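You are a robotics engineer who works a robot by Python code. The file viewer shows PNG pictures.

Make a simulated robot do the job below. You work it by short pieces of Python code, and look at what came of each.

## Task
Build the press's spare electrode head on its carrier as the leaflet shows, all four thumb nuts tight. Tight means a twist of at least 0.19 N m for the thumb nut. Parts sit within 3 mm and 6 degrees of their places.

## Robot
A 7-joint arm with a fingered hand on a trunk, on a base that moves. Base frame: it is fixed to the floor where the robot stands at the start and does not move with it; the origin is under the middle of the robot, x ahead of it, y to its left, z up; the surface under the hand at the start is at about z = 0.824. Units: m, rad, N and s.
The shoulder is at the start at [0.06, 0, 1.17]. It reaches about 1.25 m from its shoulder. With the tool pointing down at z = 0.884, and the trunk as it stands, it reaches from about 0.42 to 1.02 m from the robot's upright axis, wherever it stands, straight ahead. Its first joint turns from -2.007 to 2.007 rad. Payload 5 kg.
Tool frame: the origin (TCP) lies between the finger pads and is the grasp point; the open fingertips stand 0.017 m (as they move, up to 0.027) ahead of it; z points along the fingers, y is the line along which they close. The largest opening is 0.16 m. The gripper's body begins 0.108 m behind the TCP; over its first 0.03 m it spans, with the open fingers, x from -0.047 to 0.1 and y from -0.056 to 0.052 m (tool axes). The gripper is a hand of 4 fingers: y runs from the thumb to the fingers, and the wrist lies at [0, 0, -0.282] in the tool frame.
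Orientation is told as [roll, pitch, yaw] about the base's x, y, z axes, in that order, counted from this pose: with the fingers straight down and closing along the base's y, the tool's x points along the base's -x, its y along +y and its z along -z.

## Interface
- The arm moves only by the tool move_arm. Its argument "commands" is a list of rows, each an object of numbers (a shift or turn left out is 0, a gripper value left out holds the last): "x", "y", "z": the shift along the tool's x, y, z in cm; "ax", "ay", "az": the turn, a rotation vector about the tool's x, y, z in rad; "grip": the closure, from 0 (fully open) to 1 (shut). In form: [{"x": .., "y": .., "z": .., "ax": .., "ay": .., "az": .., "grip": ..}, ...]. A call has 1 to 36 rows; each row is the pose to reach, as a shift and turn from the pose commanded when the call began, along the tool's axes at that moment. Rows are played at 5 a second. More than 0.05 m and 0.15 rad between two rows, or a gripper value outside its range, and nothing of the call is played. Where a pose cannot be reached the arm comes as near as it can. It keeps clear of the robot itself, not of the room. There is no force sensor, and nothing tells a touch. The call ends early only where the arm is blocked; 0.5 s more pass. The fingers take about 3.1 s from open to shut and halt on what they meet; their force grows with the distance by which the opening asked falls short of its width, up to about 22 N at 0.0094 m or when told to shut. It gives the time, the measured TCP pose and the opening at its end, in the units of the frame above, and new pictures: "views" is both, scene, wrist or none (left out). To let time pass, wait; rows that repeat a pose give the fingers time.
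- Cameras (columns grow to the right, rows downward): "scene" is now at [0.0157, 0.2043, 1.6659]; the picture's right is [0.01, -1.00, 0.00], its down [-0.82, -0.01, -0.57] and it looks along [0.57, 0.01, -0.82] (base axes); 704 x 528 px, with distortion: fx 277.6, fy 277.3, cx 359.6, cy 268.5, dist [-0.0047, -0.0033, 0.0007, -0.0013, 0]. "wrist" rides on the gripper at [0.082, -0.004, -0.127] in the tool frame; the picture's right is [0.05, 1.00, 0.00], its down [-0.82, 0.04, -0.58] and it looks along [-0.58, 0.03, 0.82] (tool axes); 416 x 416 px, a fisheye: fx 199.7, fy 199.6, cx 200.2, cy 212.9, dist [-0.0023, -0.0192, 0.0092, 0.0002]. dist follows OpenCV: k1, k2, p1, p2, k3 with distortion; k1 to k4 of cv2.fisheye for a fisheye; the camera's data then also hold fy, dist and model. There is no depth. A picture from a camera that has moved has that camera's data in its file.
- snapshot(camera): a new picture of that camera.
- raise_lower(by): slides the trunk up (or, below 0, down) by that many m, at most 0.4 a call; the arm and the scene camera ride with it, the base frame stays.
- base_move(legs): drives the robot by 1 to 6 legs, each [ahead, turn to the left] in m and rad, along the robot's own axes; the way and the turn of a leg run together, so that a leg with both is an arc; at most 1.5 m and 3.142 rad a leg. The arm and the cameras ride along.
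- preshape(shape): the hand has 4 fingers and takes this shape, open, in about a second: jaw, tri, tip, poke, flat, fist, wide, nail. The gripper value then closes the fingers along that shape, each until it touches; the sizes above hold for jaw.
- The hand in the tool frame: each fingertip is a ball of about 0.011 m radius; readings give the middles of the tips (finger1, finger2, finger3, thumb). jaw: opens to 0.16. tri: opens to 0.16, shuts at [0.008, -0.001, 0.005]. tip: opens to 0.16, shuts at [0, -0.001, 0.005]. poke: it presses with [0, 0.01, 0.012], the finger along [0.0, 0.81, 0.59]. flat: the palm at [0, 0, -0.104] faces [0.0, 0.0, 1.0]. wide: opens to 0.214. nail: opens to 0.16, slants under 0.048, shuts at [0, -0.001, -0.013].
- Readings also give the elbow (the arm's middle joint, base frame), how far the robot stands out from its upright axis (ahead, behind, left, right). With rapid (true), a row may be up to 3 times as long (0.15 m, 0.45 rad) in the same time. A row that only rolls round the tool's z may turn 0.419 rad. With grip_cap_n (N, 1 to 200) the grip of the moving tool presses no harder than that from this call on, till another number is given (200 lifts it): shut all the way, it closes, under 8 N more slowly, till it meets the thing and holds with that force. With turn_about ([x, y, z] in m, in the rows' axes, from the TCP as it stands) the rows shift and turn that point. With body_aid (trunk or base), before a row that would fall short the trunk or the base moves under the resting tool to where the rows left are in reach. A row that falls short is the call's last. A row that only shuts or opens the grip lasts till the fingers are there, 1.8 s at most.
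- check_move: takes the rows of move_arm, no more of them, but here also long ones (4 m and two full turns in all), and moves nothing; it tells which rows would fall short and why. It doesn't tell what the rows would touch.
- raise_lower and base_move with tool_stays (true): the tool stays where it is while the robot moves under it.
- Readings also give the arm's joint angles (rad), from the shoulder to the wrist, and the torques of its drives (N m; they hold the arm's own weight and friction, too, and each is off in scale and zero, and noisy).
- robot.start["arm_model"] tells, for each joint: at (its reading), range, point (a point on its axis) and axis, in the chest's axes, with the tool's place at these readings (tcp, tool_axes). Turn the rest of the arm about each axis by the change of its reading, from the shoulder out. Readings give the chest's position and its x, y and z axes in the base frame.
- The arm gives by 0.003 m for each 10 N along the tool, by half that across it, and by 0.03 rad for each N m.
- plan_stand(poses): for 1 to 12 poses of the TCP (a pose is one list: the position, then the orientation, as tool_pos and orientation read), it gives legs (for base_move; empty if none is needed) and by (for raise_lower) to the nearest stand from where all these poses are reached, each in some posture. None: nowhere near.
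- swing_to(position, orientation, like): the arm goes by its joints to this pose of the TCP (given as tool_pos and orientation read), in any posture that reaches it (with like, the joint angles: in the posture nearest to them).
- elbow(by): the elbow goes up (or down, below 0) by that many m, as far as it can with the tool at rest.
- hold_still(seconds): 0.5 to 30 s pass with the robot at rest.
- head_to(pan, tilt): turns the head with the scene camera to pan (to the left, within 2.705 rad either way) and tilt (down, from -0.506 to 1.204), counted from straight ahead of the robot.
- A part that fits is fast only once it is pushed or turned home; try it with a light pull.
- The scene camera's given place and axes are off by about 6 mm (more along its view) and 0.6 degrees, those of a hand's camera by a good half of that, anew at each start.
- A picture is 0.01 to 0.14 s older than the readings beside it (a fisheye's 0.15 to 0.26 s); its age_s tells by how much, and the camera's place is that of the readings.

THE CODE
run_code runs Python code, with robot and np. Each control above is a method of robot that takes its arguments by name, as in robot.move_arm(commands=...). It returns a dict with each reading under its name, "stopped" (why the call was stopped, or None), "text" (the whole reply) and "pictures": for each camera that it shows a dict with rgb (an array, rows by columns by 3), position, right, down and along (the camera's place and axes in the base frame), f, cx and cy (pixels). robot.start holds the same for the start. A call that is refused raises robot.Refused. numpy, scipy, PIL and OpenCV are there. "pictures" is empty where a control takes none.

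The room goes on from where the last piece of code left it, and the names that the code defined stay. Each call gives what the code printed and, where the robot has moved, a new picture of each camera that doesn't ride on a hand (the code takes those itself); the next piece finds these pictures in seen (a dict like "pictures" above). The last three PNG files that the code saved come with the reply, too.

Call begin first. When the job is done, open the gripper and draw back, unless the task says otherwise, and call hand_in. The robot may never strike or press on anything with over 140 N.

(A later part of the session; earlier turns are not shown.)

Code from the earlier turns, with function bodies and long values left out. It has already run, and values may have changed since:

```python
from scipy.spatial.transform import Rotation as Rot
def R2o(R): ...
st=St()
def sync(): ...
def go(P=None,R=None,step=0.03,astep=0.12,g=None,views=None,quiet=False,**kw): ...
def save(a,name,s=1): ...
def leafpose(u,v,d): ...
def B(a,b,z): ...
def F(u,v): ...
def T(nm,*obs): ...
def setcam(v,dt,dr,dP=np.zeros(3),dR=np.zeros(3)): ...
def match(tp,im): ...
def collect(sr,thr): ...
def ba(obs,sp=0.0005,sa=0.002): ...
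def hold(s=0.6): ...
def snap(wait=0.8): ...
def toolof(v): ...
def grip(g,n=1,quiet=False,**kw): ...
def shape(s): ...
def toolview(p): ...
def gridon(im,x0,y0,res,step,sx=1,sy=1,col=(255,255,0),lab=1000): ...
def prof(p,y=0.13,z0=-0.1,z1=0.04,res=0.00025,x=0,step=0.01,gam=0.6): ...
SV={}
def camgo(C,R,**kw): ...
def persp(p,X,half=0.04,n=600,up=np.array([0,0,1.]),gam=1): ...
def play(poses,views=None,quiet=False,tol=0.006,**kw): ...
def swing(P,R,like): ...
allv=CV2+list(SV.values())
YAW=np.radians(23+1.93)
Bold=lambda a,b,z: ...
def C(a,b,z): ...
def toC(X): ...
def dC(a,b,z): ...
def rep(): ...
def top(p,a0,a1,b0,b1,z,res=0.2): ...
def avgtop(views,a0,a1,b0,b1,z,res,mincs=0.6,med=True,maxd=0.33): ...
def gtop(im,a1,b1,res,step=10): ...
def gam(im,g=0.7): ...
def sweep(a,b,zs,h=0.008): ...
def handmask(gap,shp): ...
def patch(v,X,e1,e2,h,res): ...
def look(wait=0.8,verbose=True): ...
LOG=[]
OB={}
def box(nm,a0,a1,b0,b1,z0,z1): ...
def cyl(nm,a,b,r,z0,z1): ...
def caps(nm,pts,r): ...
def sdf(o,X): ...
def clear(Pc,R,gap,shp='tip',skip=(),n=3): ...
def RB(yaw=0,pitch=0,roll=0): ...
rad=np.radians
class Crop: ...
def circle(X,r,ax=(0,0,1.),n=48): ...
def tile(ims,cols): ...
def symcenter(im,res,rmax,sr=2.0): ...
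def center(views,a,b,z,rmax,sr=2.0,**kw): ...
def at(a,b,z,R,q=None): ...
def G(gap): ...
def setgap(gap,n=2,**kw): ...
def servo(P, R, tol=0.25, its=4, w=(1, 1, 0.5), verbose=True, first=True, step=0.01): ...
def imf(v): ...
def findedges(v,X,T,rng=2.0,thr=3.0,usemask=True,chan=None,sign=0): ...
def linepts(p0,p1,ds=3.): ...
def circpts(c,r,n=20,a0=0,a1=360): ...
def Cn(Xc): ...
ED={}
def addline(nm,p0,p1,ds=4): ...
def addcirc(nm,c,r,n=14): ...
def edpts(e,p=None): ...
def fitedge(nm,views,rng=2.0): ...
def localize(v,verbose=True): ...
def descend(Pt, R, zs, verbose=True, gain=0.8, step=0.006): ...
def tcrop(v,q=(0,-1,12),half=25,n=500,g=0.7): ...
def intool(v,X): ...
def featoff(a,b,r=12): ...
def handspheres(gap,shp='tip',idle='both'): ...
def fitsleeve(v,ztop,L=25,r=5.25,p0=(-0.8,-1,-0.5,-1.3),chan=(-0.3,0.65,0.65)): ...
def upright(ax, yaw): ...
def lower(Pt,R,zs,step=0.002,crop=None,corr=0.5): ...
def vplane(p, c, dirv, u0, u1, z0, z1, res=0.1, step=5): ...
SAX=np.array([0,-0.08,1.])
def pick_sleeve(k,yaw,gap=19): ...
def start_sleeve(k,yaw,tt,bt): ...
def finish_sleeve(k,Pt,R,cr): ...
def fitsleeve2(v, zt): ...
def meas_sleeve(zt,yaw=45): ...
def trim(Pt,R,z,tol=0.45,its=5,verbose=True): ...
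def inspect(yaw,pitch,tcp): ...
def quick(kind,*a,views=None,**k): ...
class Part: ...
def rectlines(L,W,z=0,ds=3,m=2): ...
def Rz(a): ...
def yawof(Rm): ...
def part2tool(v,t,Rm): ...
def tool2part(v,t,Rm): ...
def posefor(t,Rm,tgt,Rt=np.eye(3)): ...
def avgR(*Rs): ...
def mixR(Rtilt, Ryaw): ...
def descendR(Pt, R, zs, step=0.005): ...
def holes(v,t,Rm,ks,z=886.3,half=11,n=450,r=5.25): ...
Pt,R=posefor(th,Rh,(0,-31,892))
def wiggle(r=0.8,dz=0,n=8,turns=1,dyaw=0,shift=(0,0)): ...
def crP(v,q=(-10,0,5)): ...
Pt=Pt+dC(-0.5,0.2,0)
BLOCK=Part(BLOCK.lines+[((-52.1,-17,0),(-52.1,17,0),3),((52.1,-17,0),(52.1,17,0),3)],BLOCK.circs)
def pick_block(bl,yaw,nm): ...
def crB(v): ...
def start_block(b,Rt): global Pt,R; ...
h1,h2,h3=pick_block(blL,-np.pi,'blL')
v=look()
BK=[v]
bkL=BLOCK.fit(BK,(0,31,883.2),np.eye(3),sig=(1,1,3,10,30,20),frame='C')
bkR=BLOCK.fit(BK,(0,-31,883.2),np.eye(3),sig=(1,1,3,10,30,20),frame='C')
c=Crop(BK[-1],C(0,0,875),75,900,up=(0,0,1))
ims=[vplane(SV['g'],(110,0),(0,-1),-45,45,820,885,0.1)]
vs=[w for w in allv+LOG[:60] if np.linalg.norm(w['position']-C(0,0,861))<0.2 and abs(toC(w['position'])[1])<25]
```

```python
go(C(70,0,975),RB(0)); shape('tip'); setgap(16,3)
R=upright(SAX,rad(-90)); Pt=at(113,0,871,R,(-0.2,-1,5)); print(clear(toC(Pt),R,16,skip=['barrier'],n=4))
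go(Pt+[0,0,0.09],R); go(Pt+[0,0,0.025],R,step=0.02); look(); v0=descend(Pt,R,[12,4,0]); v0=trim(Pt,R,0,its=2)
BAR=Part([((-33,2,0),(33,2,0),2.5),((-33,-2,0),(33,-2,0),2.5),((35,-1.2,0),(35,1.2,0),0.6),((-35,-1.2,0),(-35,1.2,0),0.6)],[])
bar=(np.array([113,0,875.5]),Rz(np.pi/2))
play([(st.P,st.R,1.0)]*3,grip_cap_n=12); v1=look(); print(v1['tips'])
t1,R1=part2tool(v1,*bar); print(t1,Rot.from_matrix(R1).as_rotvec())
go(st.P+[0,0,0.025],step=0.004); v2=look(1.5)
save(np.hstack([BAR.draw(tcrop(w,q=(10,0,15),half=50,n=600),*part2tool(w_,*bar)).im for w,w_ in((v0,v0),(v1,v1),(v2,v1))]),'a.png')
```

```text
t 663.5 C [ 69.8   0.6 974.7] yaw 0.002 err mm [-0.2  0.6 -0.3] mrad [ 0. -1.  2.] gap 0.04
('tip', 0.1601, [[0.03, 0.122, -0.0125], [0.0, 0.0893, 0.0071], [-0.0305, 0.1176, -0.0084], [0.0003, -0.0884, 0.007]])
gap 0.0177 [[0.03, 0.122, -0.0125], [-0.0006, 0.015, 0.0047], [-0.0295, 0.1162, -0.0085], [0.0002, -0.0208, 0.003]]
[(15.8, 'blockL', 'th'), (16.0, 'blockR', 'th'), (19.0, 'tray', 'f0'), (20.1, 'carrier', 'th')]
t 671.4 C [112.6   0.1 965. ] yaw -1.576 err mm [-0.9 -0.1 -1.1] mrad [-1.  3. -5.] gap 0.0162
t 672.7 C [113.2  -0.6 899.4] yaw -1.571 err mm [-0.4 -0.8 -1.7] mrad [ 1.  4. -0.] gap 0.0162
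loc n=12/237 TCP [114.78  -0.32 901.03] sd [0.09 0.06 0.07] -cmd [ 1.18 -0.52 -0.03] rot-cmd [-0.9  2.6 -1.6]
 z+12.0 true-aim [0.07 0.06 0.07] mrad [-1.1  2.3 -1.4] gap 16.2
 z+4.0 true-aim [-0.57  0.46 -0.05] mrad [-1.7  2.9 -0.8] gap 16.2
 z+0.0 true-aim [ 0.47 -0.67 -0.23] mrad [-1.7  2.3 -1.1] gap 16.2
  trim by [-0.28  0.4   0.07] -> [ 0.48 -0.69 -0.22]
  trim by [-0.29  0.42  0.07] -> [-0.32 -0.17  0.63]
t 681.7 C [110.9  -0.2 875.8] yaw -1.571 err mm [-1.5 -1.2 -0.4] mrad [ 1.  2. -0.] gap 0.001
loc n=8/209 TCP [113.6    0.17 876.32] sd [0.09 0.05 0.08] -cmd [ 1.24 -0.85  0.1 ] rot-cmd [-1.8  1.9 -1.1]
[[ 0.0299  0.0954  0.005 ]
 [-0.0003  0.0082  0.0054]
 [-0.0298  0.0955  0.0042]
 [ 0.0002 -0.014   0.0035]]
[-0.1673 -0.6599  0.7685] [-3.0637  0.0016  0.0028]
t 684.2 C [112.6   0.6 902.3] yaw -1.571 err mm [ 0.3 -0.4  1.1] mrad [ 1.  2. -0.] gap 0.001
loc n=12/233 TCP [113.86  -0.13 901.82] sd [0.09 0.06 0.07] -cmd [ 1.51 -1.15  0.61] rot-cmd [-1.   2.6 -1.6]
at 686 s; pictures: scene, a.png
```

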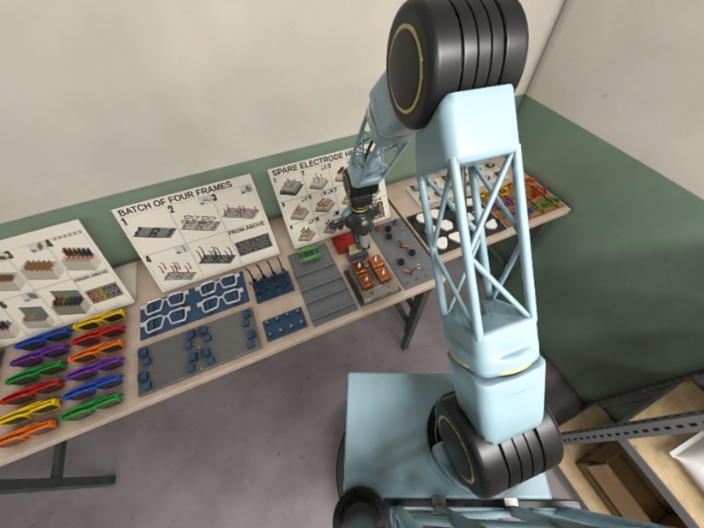

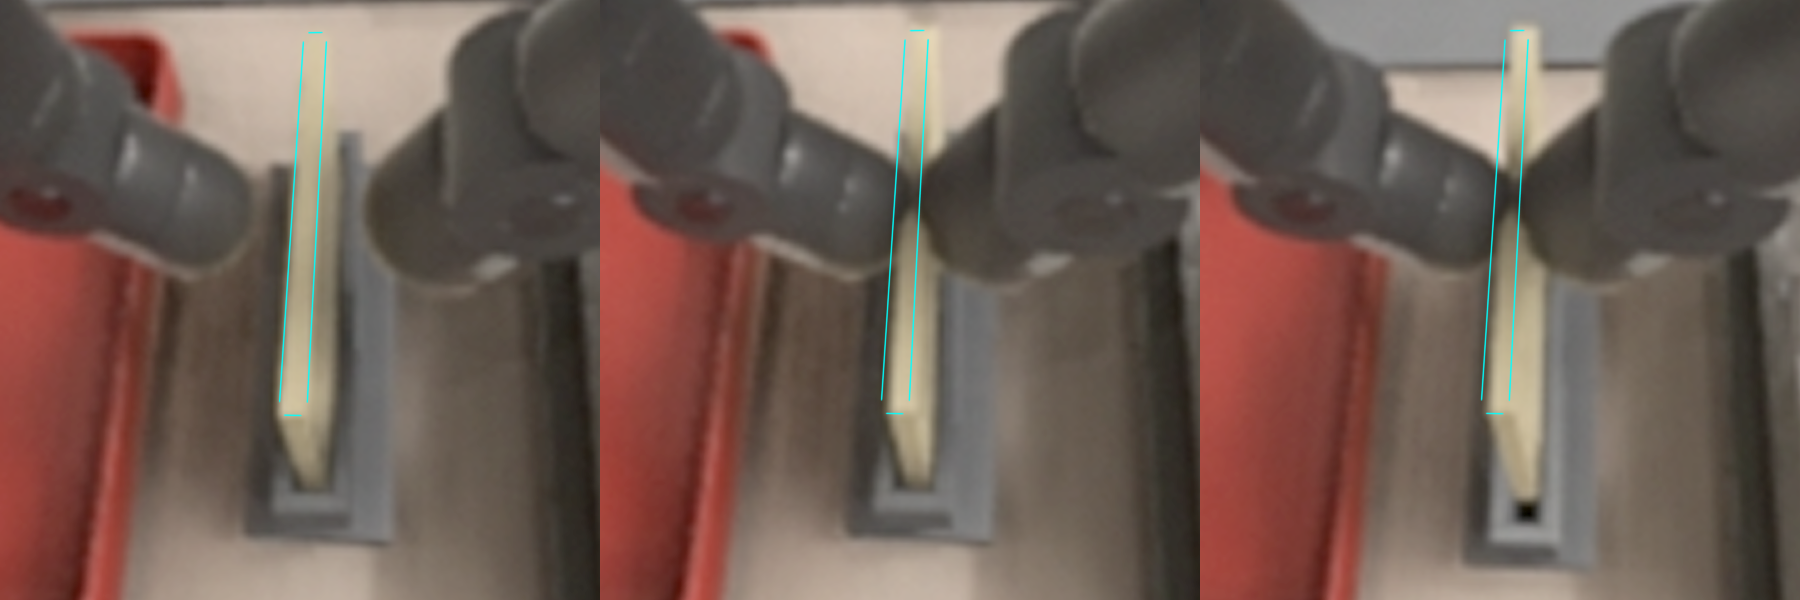

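```python
OB.pop('barrier'); box('bholder',98,126,-40,40,826,840)
go(np.r_[st.P[:2],0.95],step=0.015); print(clear((175,35,950),R,2))
go(C(175,35,950),step=0.02); v=look(1.5)
def barpart(H): return Part([((-33,2,0),(-8,2,0),2),((10,2,0),(33,2,0),2),((-35,-1.5,0),(-35,1.5,0),0.5),((35,-1.5,0),(35,1.5,0),0.6),((35,2,3),(35,2,H-3),2),((35,-1.3,H),(35,1.3,H),0.4),((33,-2,H),(22,-2,H),1.5)],[])
Rm=upright(SAX,0).T@RB(0); print(Rot.from_matrix(Rm).as_rotvec())
c=tcrop(v,q=(15,0,15),half=48,n=1100)
for H in (44,48,52): c.line(np.array([[35,-2,H],[35,2,H]])@Rm.T/1000+np.array([-0.17,-1.8,0.77])/1000)
c.line(np.array([[35,2,52],[35,2,0],[-35,2,0],[-35,-2,0],[35,-2,0],[35,2,0]])@Rm.T/1000+np.array([-0.17,-1.8,0.77])/1000)
save(np.hstack([c.raw[:,300:800],c.im[:,300:800]]),'a.png')
```

```text
t 687.1 C [112.7   0.7 950.7] yaw -1.571 err mm [ 0.3 -0.4  0.7] mrad [ 1.  2. -0.] gap 0.001
[(17.3, 'leaflet', 'i-30'), (87.5, 'tray', 'th'), (99.5, 'bholder', 'th')]
t 688.5 C [174.5  34.1 949.9] yaw -1.571 err mm [-0.5 -0.9 -0.1] mrad [ 1.  4. -0.] gap 0.001
loc n=20/276 TCP [175.67  34.17 950.08] sd [0.09 0.06 0.07] -cmd [ 0.67 -0.83  0.08] rot-cmd [-0.1  1.7 -1.3]
[ 0.0798 -0.     -0.    ]
at 690 s; pictures: scene, a.png
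```

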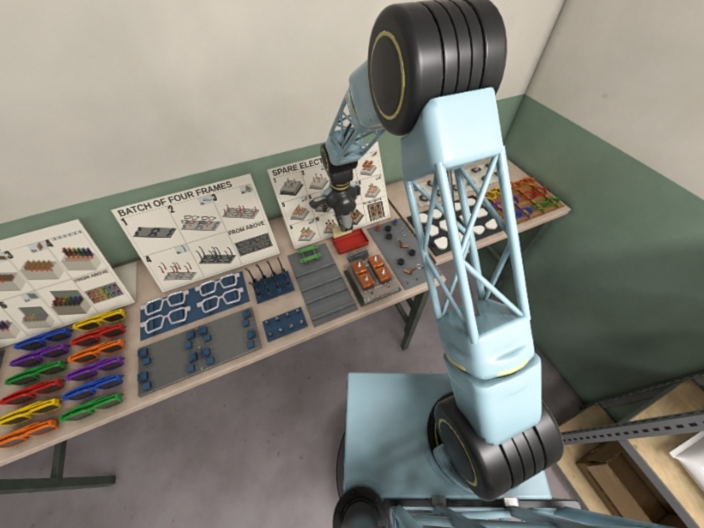

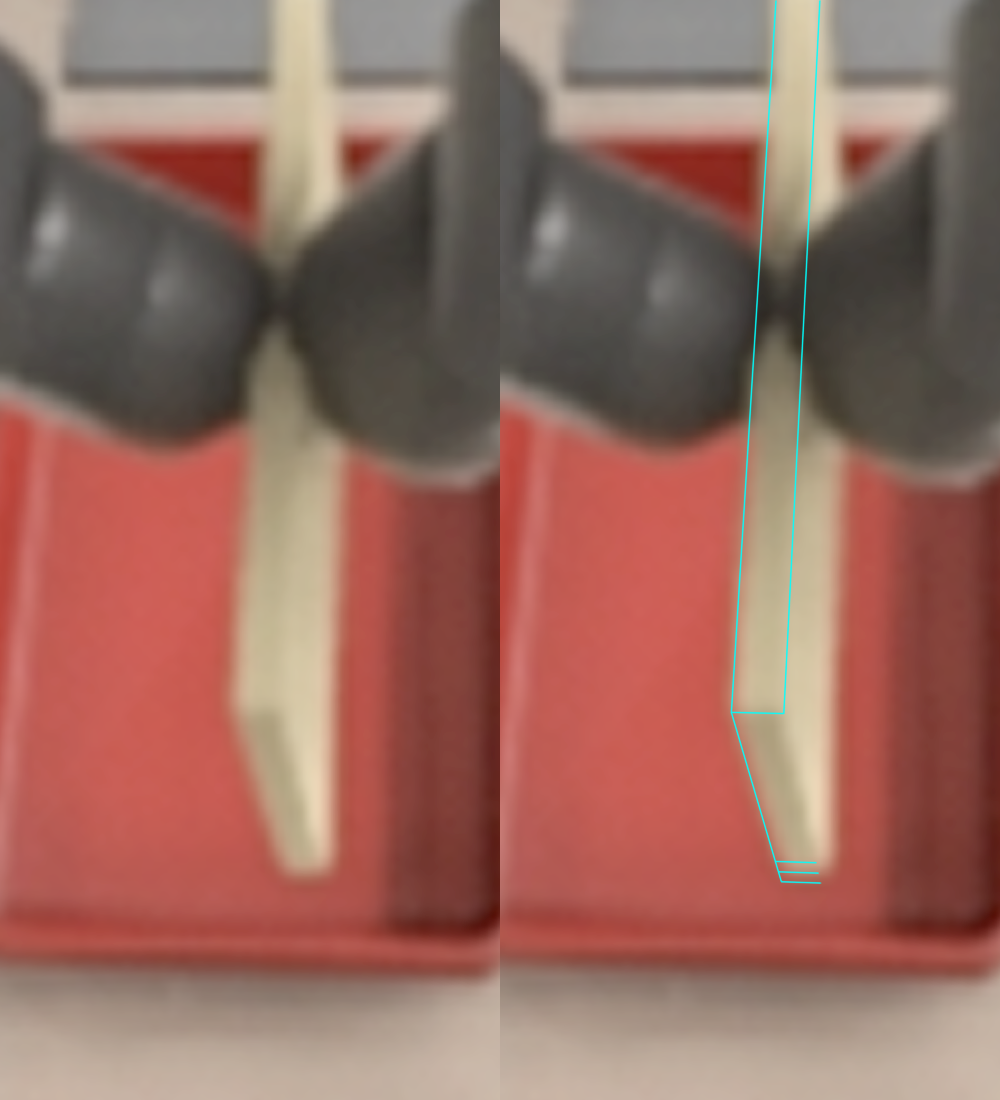

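```python
H=49.5
BARH=Part([((-33,2,0),(-12,2,0),2),((14,2,0),(33,2,0),2),((-35,-1.5,0),(-35,1.5,0),0.5),((35,-1.5,0),(35,1.5,0),0.6),((35,2,3),(35,2,H-3),2),((35,-1.3,H),(35,1.3,H),0.4),((33,-2,H),(-12,-2,H),2),((-35,-2,3),(-35,-2,15),2)],[])
th,Rh=BARH.fit([v],(-0.17,-1.8,0.77),Rm,sig=(2,2,0.4,60,15,50),usemask=False)
print(Rot.from_matrix(Rh).as_rotvec(),th+Rh@[0,0,H])
c=BARH.draw(tcrop(v,q=(15,0,15),half=55,n=1000),th,Rh); a_=c.im[:,300:700]
FLIP=np.diag([-1.,1,-1])
Pt,R=posefor(th,Rh,(-0.1,-0.1,861.3+H),FLIP); print(R2o(R)-[0,0,YAW],toC(Pt))
print(clear(toC(Pt)-[0,0,10],R,2,n=4))
go(C(60,10,985),R); go(Pt+[0,0,0.06],R,step=0.02); v=look()
v=descendR(Pt,R,[30,12,3]); v=trim(Pt,R,3)
BARH.fit([v],th,Rh,sig=(2,2,0.4,60,15,50),usemask=False)
c=BARH.draw(tcrop(v,q=(15,0,15),half=55,n=1000),th,Rh)
c.line([intool(v,C(a,b,861.3))/1000 for a,b in((-36,4.2),(-36,-4.2),(36,-4.2),(36,4.2))],(255,255,0),True)
save(np.hstack([a_,c.raw[:,300:700],c.im[:,300:700]]),'a.png')
```

```text
fit t [-0.27 -1.86  0.4 ] d [-0.1 -0.1 -0.4 13.1 -6.   2. ] sd [0.2 0.1 0.3 2.4 3.7 2.1] n 85 res 0.11
[ 0.093  -0.0059  0.0023] [-0.5539 -6.4558 49.6894]
[0.093  0.0058 0.0026] [ -0.367    1.7145 911.3765]
[(1.4, 'blockR', 'th'), (2.2, 'blockL', 'f0'), (15.2, 'studFR', 'th'), (15.6, 'studFL', 'f0')]
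t 693.2 C [ 60.5   9.1 984.6] yaw 0.002 err mm [ 0.5 -0.9 -0.4] mrad [-2. -1. -1.] gap 0.0006
t 694.3 C [ -1.7   1.4 971. ] yaw -0.003 err mm [-1.3 -0.3 -0.4] mrad [ 0. -2. -6.] gap 0.0006
loc n=12/303 TCP [ -1.48   1.26 971.15] sd [0.1  0.1  0.13] -cmd [-1.11 -0.46 -0.23] rot-cmd [-0.8  1.5 -4.6]
 z+30.0 true-aim [ 0.94  0.79 -0.83] mrad [-0.7  1.9  4.3] gap 0.6
 z+12.0 true-aim [-1.03 -0.38  0.31] mrad [-0.8  2.4  4.2] gap 0.6
 z+3.0 true-aim [-0.45 -0.35  0.13] mrad [-0.9  1.8 -4.7] gap 0.6
  trim by [ 0.27  0.21 -0.04] -> [-0.02 -0.37 -0.17]
fit t [-0.15 -1.65  0.19] d [ 0.1  0.2 -0.2  7.1  0.2 -1.3] sd [0.3 0.1 0.3 3.1 8.  2.5] n 77 res 0.14
at 702 s; pictures: scene, a.png
```

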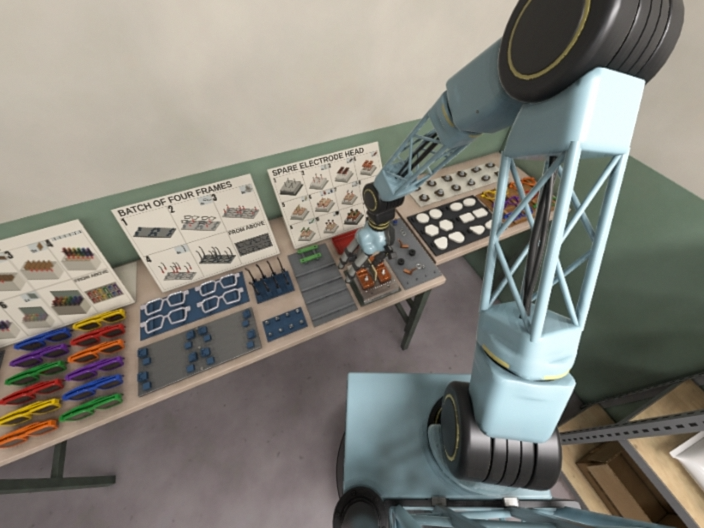

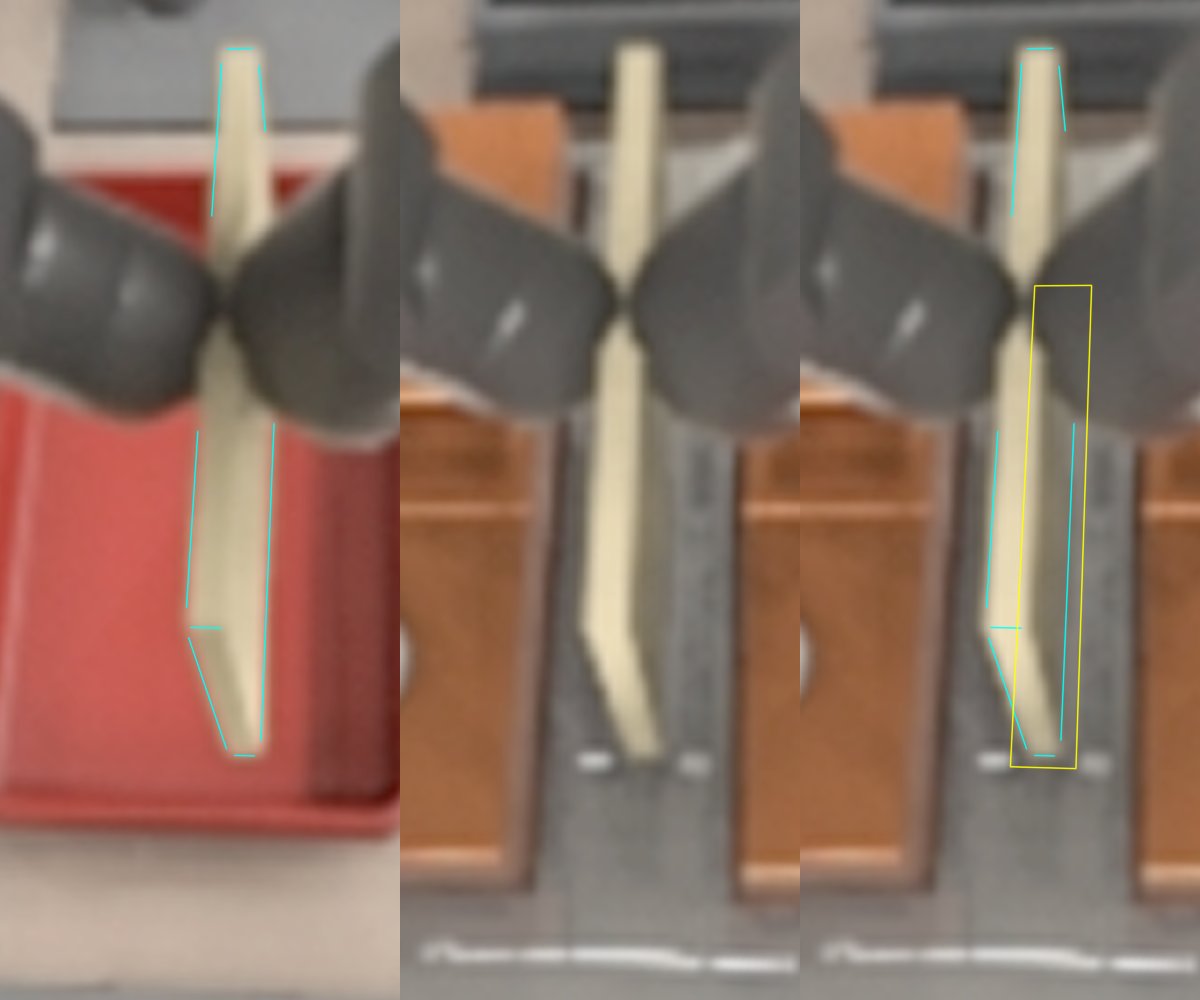

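```python
crR=lambda v: BARH.draw(tcrop(v,q=(15,0,15),half=55,n=800),th,Rh).im[:,250:550]
ims=lower(Pt,R,[-1,-3,-5,-7,-9,-10.5],step=0.001,crop=crR); save(tile(ims,6),'a.png')
```

```text
cmd z-1.0 true [ 0.56 -0.29 -1.23] dz -0.23 mrad [-0.5  0.7 -4.8] gap 0.8 tq [-30.18, -8.91, -0.27]
 cmd z-3.0 true [ 0.03  0.28 -3.  ] dz -0.00 mrad [-0.3  0.8 -4.8] gap 0.8 tq [-29.72, -9.43, -0.42]
 cmd z-5.0 true [ 1.21  0.06 -4.88] dz 0.12 mrad [-1.2  1.2 -5. ] gap 0.8 tq [-29.99, -9.48, -0.41]
 cmd z-7.0 true [ 0.13 -0.61 -7.45] dz -0.45 mrad [-0.4  2.1 -4.8] gap 0.9 tq [-30.56, -9.07, -0.31]
 cmd z-9.0 true [-0.11  0.07 -9.35] dz -0.35 mrad [-0.7  2.1 -4.7] gap 0.9 tq [-30.71, -9.54, -0.36]
 cmd z-10.5 true [ -0.1    0.21 -10.42] dz 0.08 mrad [-0.4  0.9 -4.5] gap 0.9 tq [-30.35, -9.27, -0.3]
at 711 s; pictures: scene, a.png
```

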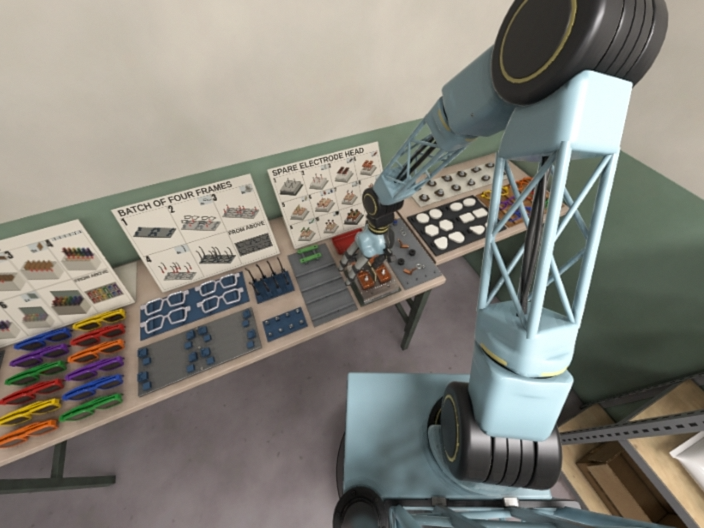

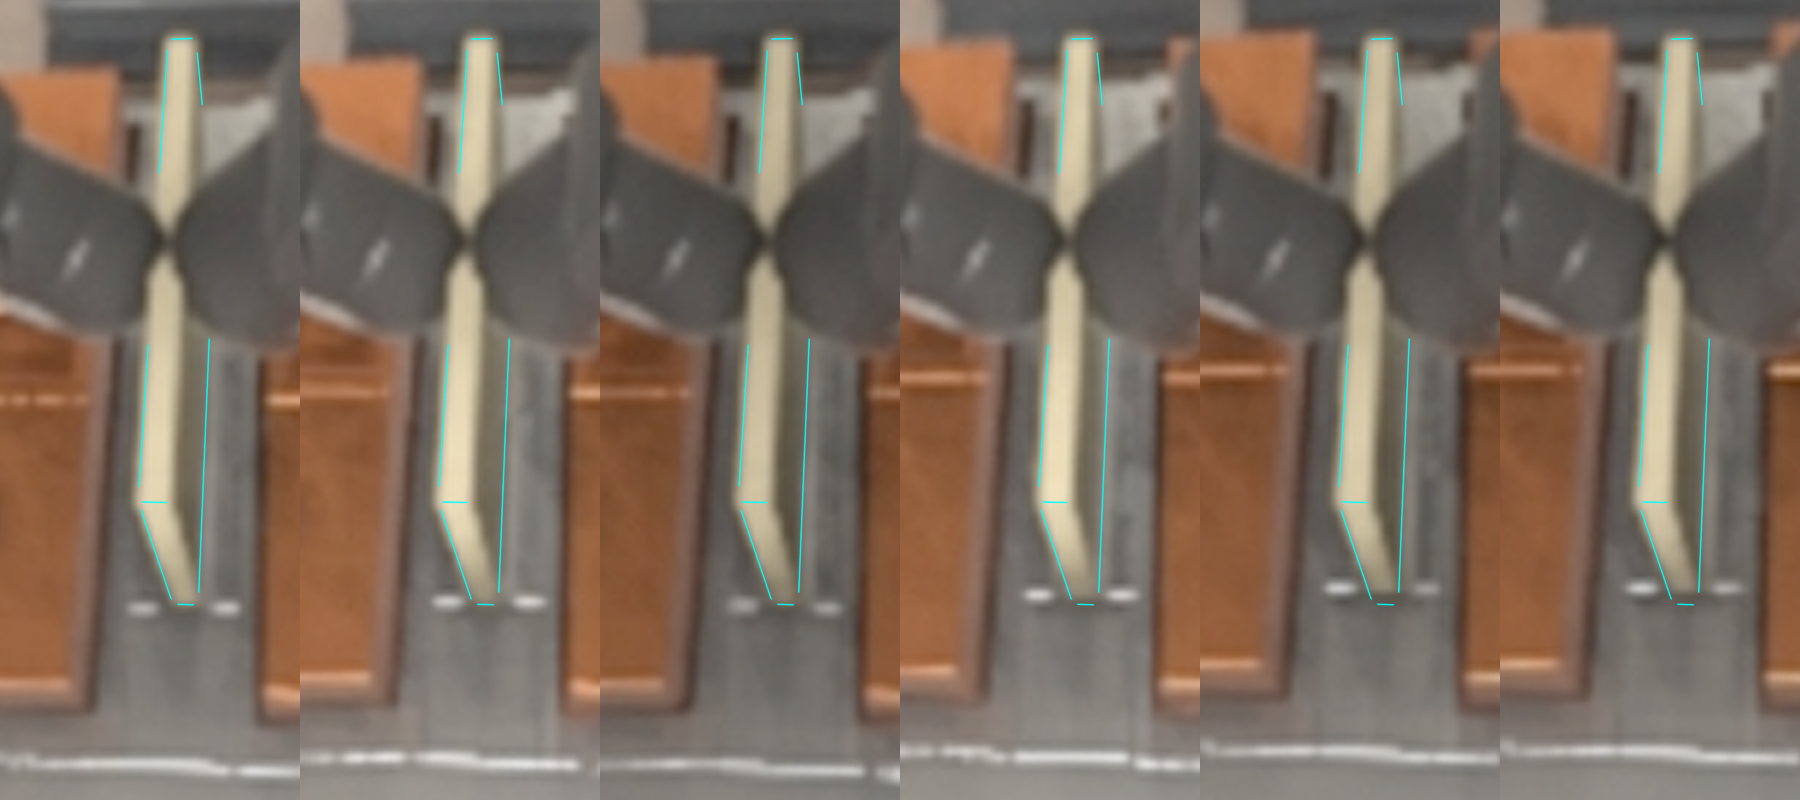

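```python
setgap(12,3); v=look(); ims=[crR(v)]
go(st.P+[0,0,0.04],step=0.008); v=look(); BK=[v]
go(C(10,0,975),RB(rad(-60))); BK.append(look())
BK.append(inspect(-90,-0.3,(0,-50,960))); 
go(C(0,-20,975),RB(rad(-45))); BK.append(inspect(0,-0.3,(50,0,965)))
BT=Part([((-33,2,0),(33,2,0),2.5),((-33,-2,0),(33,-2,0),2.5)],[])
save(np.hstack([gtop(gam(avgtop(BK,-45,45,-15,15,z,0.12,med=False,mincs=0.4),1.0),45,15,0.12,5) for z in (886,889,892,895,898,901)]),'a.png')
save(np.hstack([vplane(BK[2],(0,2),(1,0),-50,50,860,910,0.12),vplane(BK[1],(0,2),(1,0),-50,50,860,910,0.12)]),'b.png')
```

```text
gap 0.0138 [[0.0299, 0.0954, 0.005], [0.0005, 0.0137, 0.0055], [-0.0301, 0.0952, 0.0049], [-0.0003, -0.0201, 0.0026]]
loc n=4/287 TCP [ -0.34   2.06 901.89] sd [0.07 0.07 0.1 ] -cmd [ 0.02 -0.33  1.01] rot-cmd [-3.1  2.5 -1.2]
t 715.1 C [ -1.3   2.5 940.6] yaw -0.000 err mm [-0.9  0.1 -0.3] mrad [-2.  2.  1.] gap 0.0129
loc n=8/302 TCP [ -1.41   2.18 941.01] sd [0.09 0.09 0.12] -cmd [-1.05 -0.21  0.14] rot-cmd [-1.6  3.1 -0.7]
t 718.0 C [ 10.6  -1.1 974.7] yaw -1.052 err mm [ 0.6 -1.1 -0.3] mrad [-1.  0. -5.] gap 0.0129
loc n=18/305 TCP [ 10.59  -0.98 974.61] sd [0.12 0.09 0.13] -cmd [ 0.59 -0.98 -0.39] rot-cmd [-2.9  1.7 -1.3]
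t 720.5 C [ -1.4 -50.1 960.3] yaw -1.577 err mm [-1.4 -0.1  0.3] mrad [ 1. -3. -5.] gap 0.0129
loc n=11/262 TCP [  1.   -50.93 959.8 ] sd [0.11 0.1  0.12] -cmd [ 1.   -0.93 -0.2 ] rot-cmd [-0.9 -2.6 -2.2]
t 723.1 C [ -0.1 -20.  976. ] yaw -0.785 err mm [-0.1 -0.   1. ] mrad [-2. -4.  0.] gap 0.0129
t 724.9 C [ 50.1  -0.7 964.7] yaw 0.005 err mm [ 0.1 -0.7 -0.3] mrad [-2. -0.  4.] gap 0.0129
loc n=25/313 TCP [ 49.84   0.18 964.67] sd [0.08 0.07 0.08] -cmd [-0.16  0.18 -0.33] rot-cmd [-0.9 -0.1  2.8]
at 726 s; pictures: scene, a.png, b.png
```

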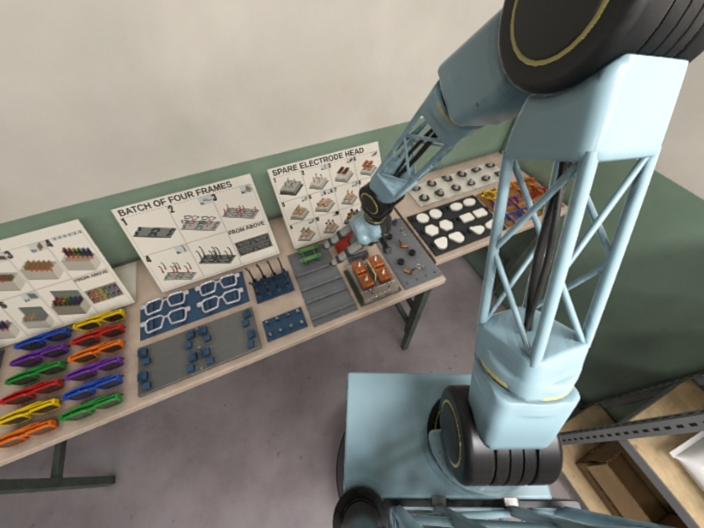

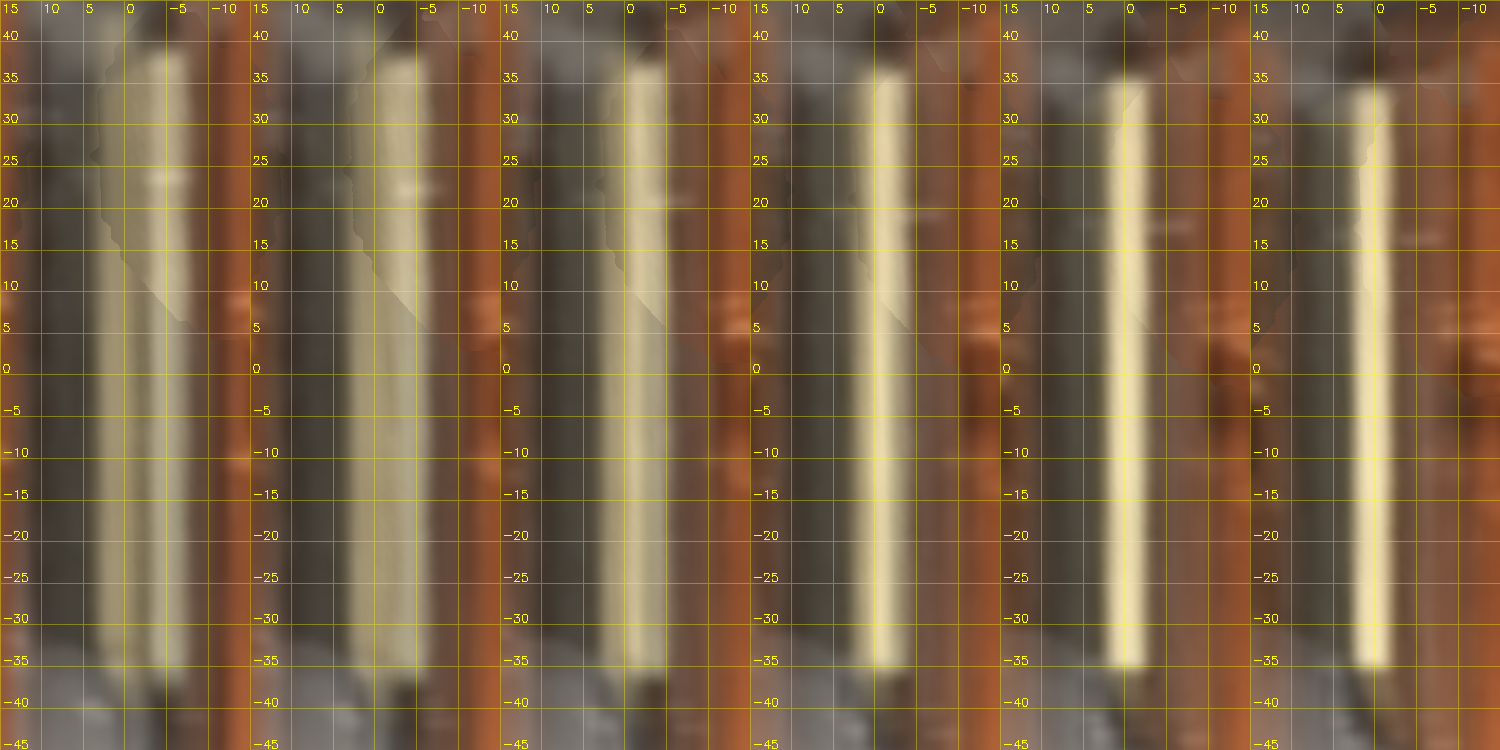

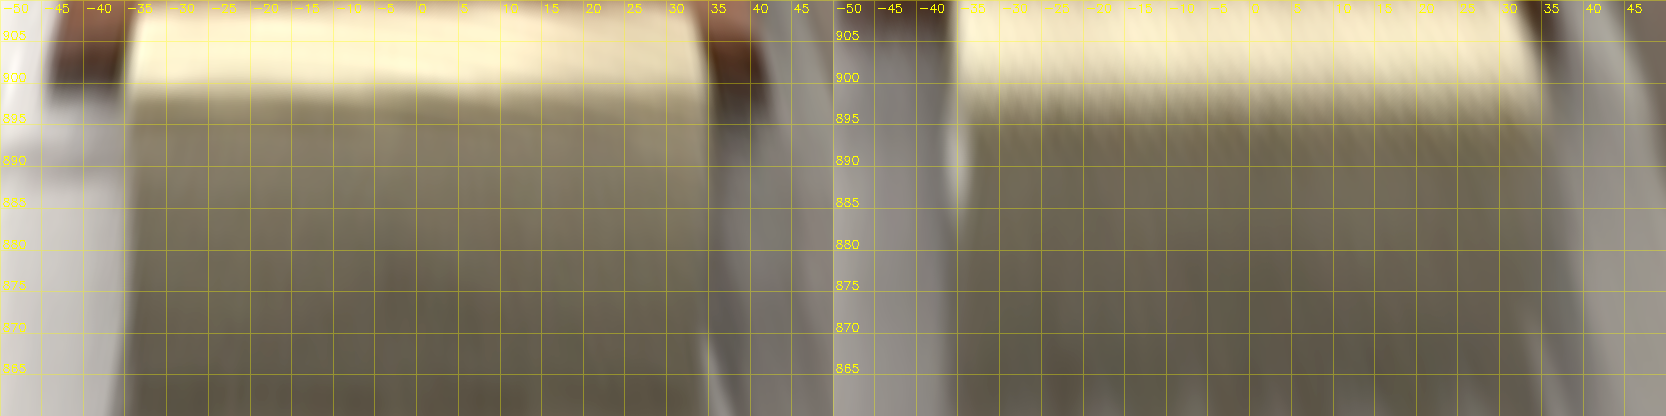

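```python
box('barrier',-35,35,-2,2,850,899.4)
go(C(0,-12,950),RB(0)); setgap(5,2); v=look(); ft=v['tips'][1]*1000; print(ft)
R=RB(0); Pt=at(0,0,899.3+11,R,ft); print(clear(toC(Pt)-[0,0,4],R,5,skip=['barrier']))
v=descend(Pt,R,[15,4])
lower(Pt,R,[1,-0.5,-2,-3.5],step=0.0008); print(st.r['fingertips'])
go(st.P+[0,0,0.05],step=0.01); BK=[look()]; BK.append(inspect(-70,-0.1,(0,-30,960)))
print(quick('l',(-33,-2,899.3),(33,-2,899.3),2.5,views=BK))
```

```text
t 726.8 C [  0.2 -12.8 951. ] yaw 0.003 err mm [ 0.2 -0.8  1. ] mrad [-2. -0.  3.] gap 0.0129
gap 0.006 [[0.03, 0.1237, -0.0134], [0.0, 0.0118, 0.0058], [-0.0297, 0.1217, -0.0127], [0.0005, -0.0152, 0.0046]]
loc n=9/290 TCP [ -0.53 -12.54 950.17] sd [0.09 0.1  0.12] -cmd [-0.53 -0.54  0.17] rot-cmd [-0.7  0.3  3.3]
[ 0.  11.8  5.8]
[(13.3, 'blockR', 'th'), (14.3, 'blockL', 'f0'), (15.6, 'studFR', 'th')]
 z+15.0 true-aim [ 0.75  0.59 -0.26] mrad [-2.   0.5  3.1] gap 6.0
 z+4.0 true-aim [-1.02 -0.59 -0.42] mrad [-2.3  0.7  3.1] gap 6.0
 cmd z+1.0 true [ 0.3  -1.    0.48] dz -0.52 mrad [-1.4  0.1  3. ] gap 6.0 tq [-29.66, -10.01, -0.28]
 cmd z-0.5 true [-0.08  0.63 -1.49] dz -0.99 mrad [-1.2  0.4  3.4] gap 5.1 tq [-29.01, -9.79, -0.35]
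 cmd z-2.0 true [-0.24 -0.32 -1.56] dz 0.44 mrad [ 0.3 -0.7  2.7] gap 5.6 tq [-28.0, -8.07, -0.08]
 cmd z-3.5 true [-0.13 -0.15 -1.94] dz 1.56 mrad [ 1.  -0.7  3.1] gap 5.7 tq [-26.95, -8.67, -0.33]
[[0.03, 0.1237, -0.0134], [-0.0002, 0.0124, 0.006], [-0.0303, 0.1233, -0.0126], [0.0005, -0.0152, 0.0046]]
t 740.0 C [  1.  -11.9 962.4] yaw 0.003 err mm [ 0.7 -0.7 -0.2] mrad [-2. -0.  3.] gap 0.0054
loc n=9/296 TCP [  0.6  -12.61 961.62] sd [0.1  0.11 0.13] -cmd [ 0.3  -1.4  -0.98] rot-cmd [-0.6  0.2  3.3]
t 743.4 C [ -0.6 -30.  958.9] yaw -1.220 err mm [-0.6  0.  -1.1] mrad [ 4. -4.  2.] gap 0.0055
loc n=11/274 TCP [  1.64 -31.03 959.15] sd [0.11 0.1  0.12] -cmd [ 1.64 -1.03 -0.85] rot-cmd [ 2.3 -4.6  4.4]
Traceback (most recent call last):
  File "code76", line 8, in <module>
    print(quick('l',(-33,-2,899.3),(33,-2,899.3),2.5,views=BK))
          ~~~~~^^^^^^^^^^^^^^^^^^^^^^^^^^^^^^^^^^^^^^^^^^^^^^^
  File "code50", line 4, in quick
    fitedge('tmp',views,2.0); e=fitedge('tmp',views,1.25); ED.pop('tmp'); return np.round(e['p'],2),round(e['sd'],2)
                                ~~~~~~~^^^^^^^^^^^^^^^^^^
  File "code27", line 18, in fitedge
    s=least_squares(fun,np.zeros(M.shape[1]),loss='cauchy',f_scale=0.2,diff_step=None,x_scale=1); e['p']=p0+M@s.x; e['sd']=1.48*np.median(np.abs(s.fun)); return e
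  File "code27", line 17, in fun
    X,T=edpts(e,p0+M@q); return np.concatenate([((proj(v,X)-u)*nr).sum(1)[ok] for v,u,nr,ok in obs])
                                ~~~~~~~~~~~~~~^^^^^^^^^^^^^^^^^^^^^^^^^^^^^^^^^^^^^^^^^^^^^^^^^^^^^^
ValueError: need at least one array to concatenate
at 744 s; pictures: scene
```

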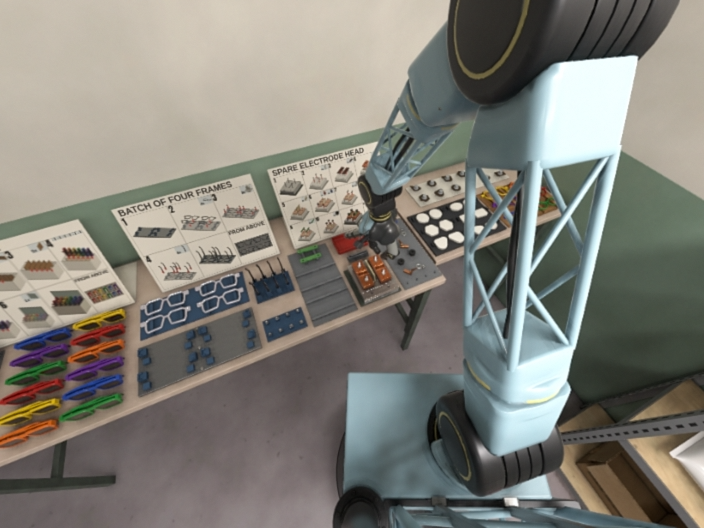

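```python
ED.pop('tmp',None)
a_=np.hstack([gtop(gam(avgtop(BK,-45,45,-15,15,z,0.15,med=False,mincs=0.4),1.0),45,15,0.15,5) for z in (896,899,902)]+[Crop(BK[1],C(0,0,890),50,600).im]); save(a_,'a.png')
v=SV['c']; ims=[]
for nm,(a,b) in dict(red=(200,-126),blue=(200,-207)).items():
    print(nm,[center([w for w in allv if -(C(a,b,z)-w['position'])[2]/np.linalg.norm(C(a,b,z)-w['position'])>0.8],a,b,z,3.5,4,maxd=0.3) for z in (857,859,861)])
    d=toC(v['position'])[:2]-[a,b]; ims.append(vplane(v,(a,b),(-d[1],d[0]),-15,15,818,868,0.06))
    d=toC(SV['b']['position'])[:2]-[a,b]; ims.append(vplane(SV['b'],(a,b),(-d[1],d[0]),-15,15,818,868,0.06))
save(np.hstack(ims),'b.png')
```

```text
red [array([ 202.32, -128.02,    0.36]), array([ 201.23, -127.69,    0.41]), array([ 200.38, -127.3 ,    0.46])]
blue [array([ 197.01, -205.98,    0.2 ]), array([ 195.81, -205.61,    0.2 ]), array([ 199.59, -207.37,    0.37])]
at 744 s; pictures: a.png, b.png
```

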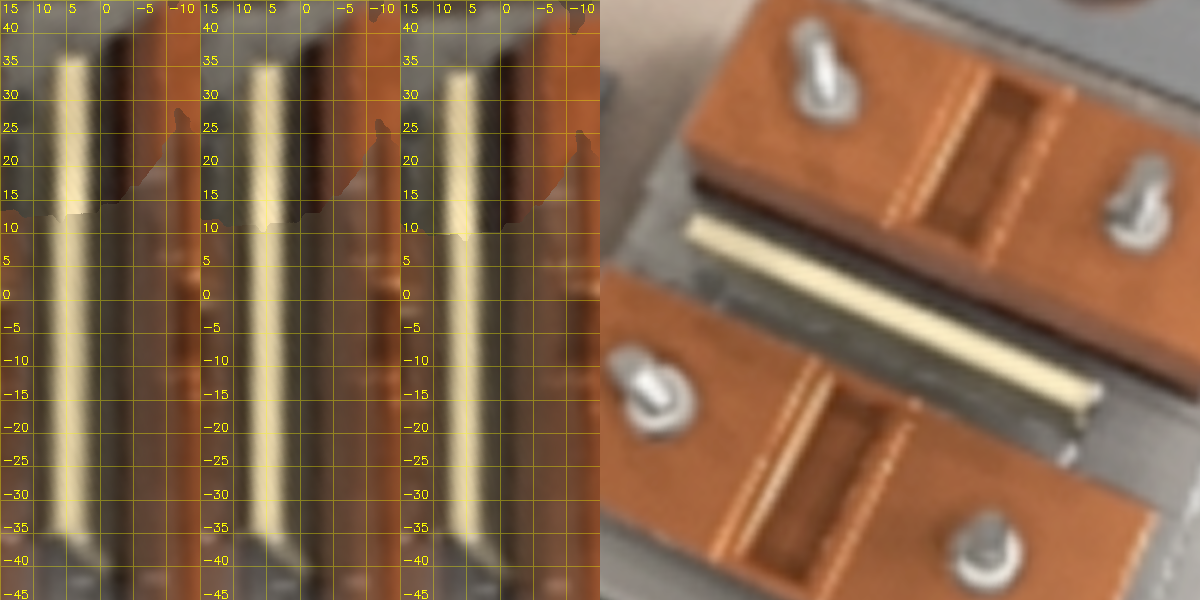

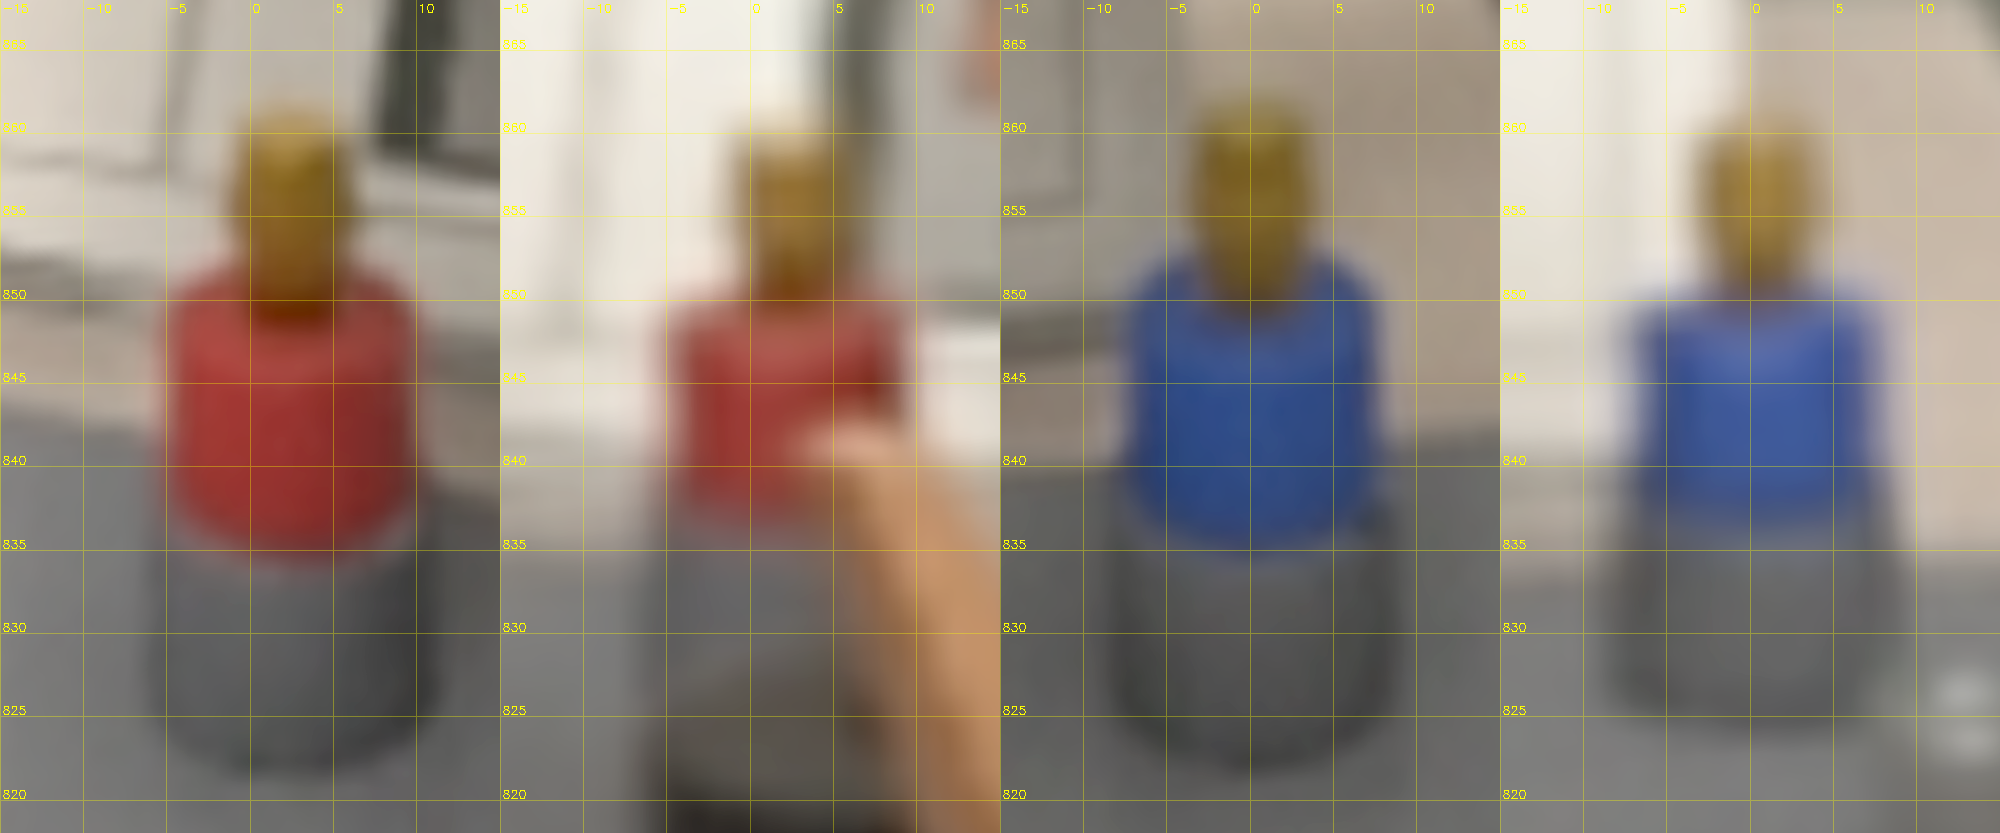

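```python
go(C(0,0,960),RB(0),g=G(22)); setgap(22,2)
R=upright(SAX,0); Pt=at(0,0,896.3,R,(0,-1.7,5)); print(clear(toC(Pt),R,22,skip=['barrier']))
go(Pt+[0,0,0.03],R); look(); v=descend(Pt,R,[12,4,0.5]); v=trim(Pt,R,0.5,its=3); ims=[crR(v)]
play([(st.P,st.R,G(g_)) for g_ in (18,14,10,7)]+[(st.P,st.R,1.0)]*2,grip_cap_n=4); v=look(); ims.append(crR(v))
tb_,Rb2=BARH.fit([v],th,Rh,sig=(2,2,1,60,15,50),usemask=False); print(tool2part(v,tb_,Rb2)[0],Rot.from_matrix(tool2part(v,tb_,Rb2)[1]@FLIP).as_rotvec())
save(tile(ims,2),'a.png')
```

```text
t 746.9 C [ -0.6  -1.1 959.4] yaw 0.004 err mm [-0.6 -1.1 -0.6] mrad [-5.  1.  4.] gap 0.0215
gap 0.0215 [[0.03, 0.1237, -0.0134], [-0.0003, 0.0233, 0.0065], [-0.0303, 0.1233, -0.0126], [0.0004, -0.0234, 0.0035]]
[(0.8, 'blockR', 'th'), (2.8, 'blockL', 'f0'), (14.6, 'studFR', 'th')]
t 748.0 C [ -0.2   0.8 931.5] yaw -0.000 err mm [-0.2 -0.5  0.1] mrad [ 1. -2. -0.] gap 0.0215
loc n=10/300 TCP [  0.98   0.25 932.03] sd [0.08 0.08 0.1 ] -cmd [ 0.98 -1.05  0.61] rot-cmd [ 1.8 -1.1  1.6]
 z+12.0 true-aim [-1.25  0.46 -0.21] mrad [ 1.7 -2.2  1.8] gap 21.5
 z+4.0 true-aim [ 1.1  -0.29 -0.46] mrad [ 1.7 -2.5  1.7] gap 21.5
 z+0.5 true-aim [-0.3   0.34  0.89] mrad [-0.5 -3.7  2.3] gap 21.0
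  trim by [ 0.18 -0.21 -0.27] -> [-0.13  0.47  1.06]
  trim by [ 0.08 -0.28 -0.32] -> [-0.18 -0.17  1.03]
t 758.3 C [ -1.7   1.4 901.3] yaw 0.002 err mm [-1.1 -0.3 -0.2] mrad [ 0. -2.  2.] gap 0.0079
loc n=4/284 TCP [ -0.49   0.56 901.72] sd [0.07 0.07 0.1 ] -cmd [ 0.08 -1.14  0.18] rot-cmd [ 0.5 -2.3  1.2]
fit t [ 0.65 -1.4   0.73] d [ 0.9  0.5  0.3 16.6  7.7  3.2] sd [0.2 0.1 0.4 2.4 3.7 2.3] n 80 res 0.10
[ -1.1346  -0.7804 900.8855] [-0.0292 -0.0002 -0.0038]
at 759 s; pictures: scene, a.png
```

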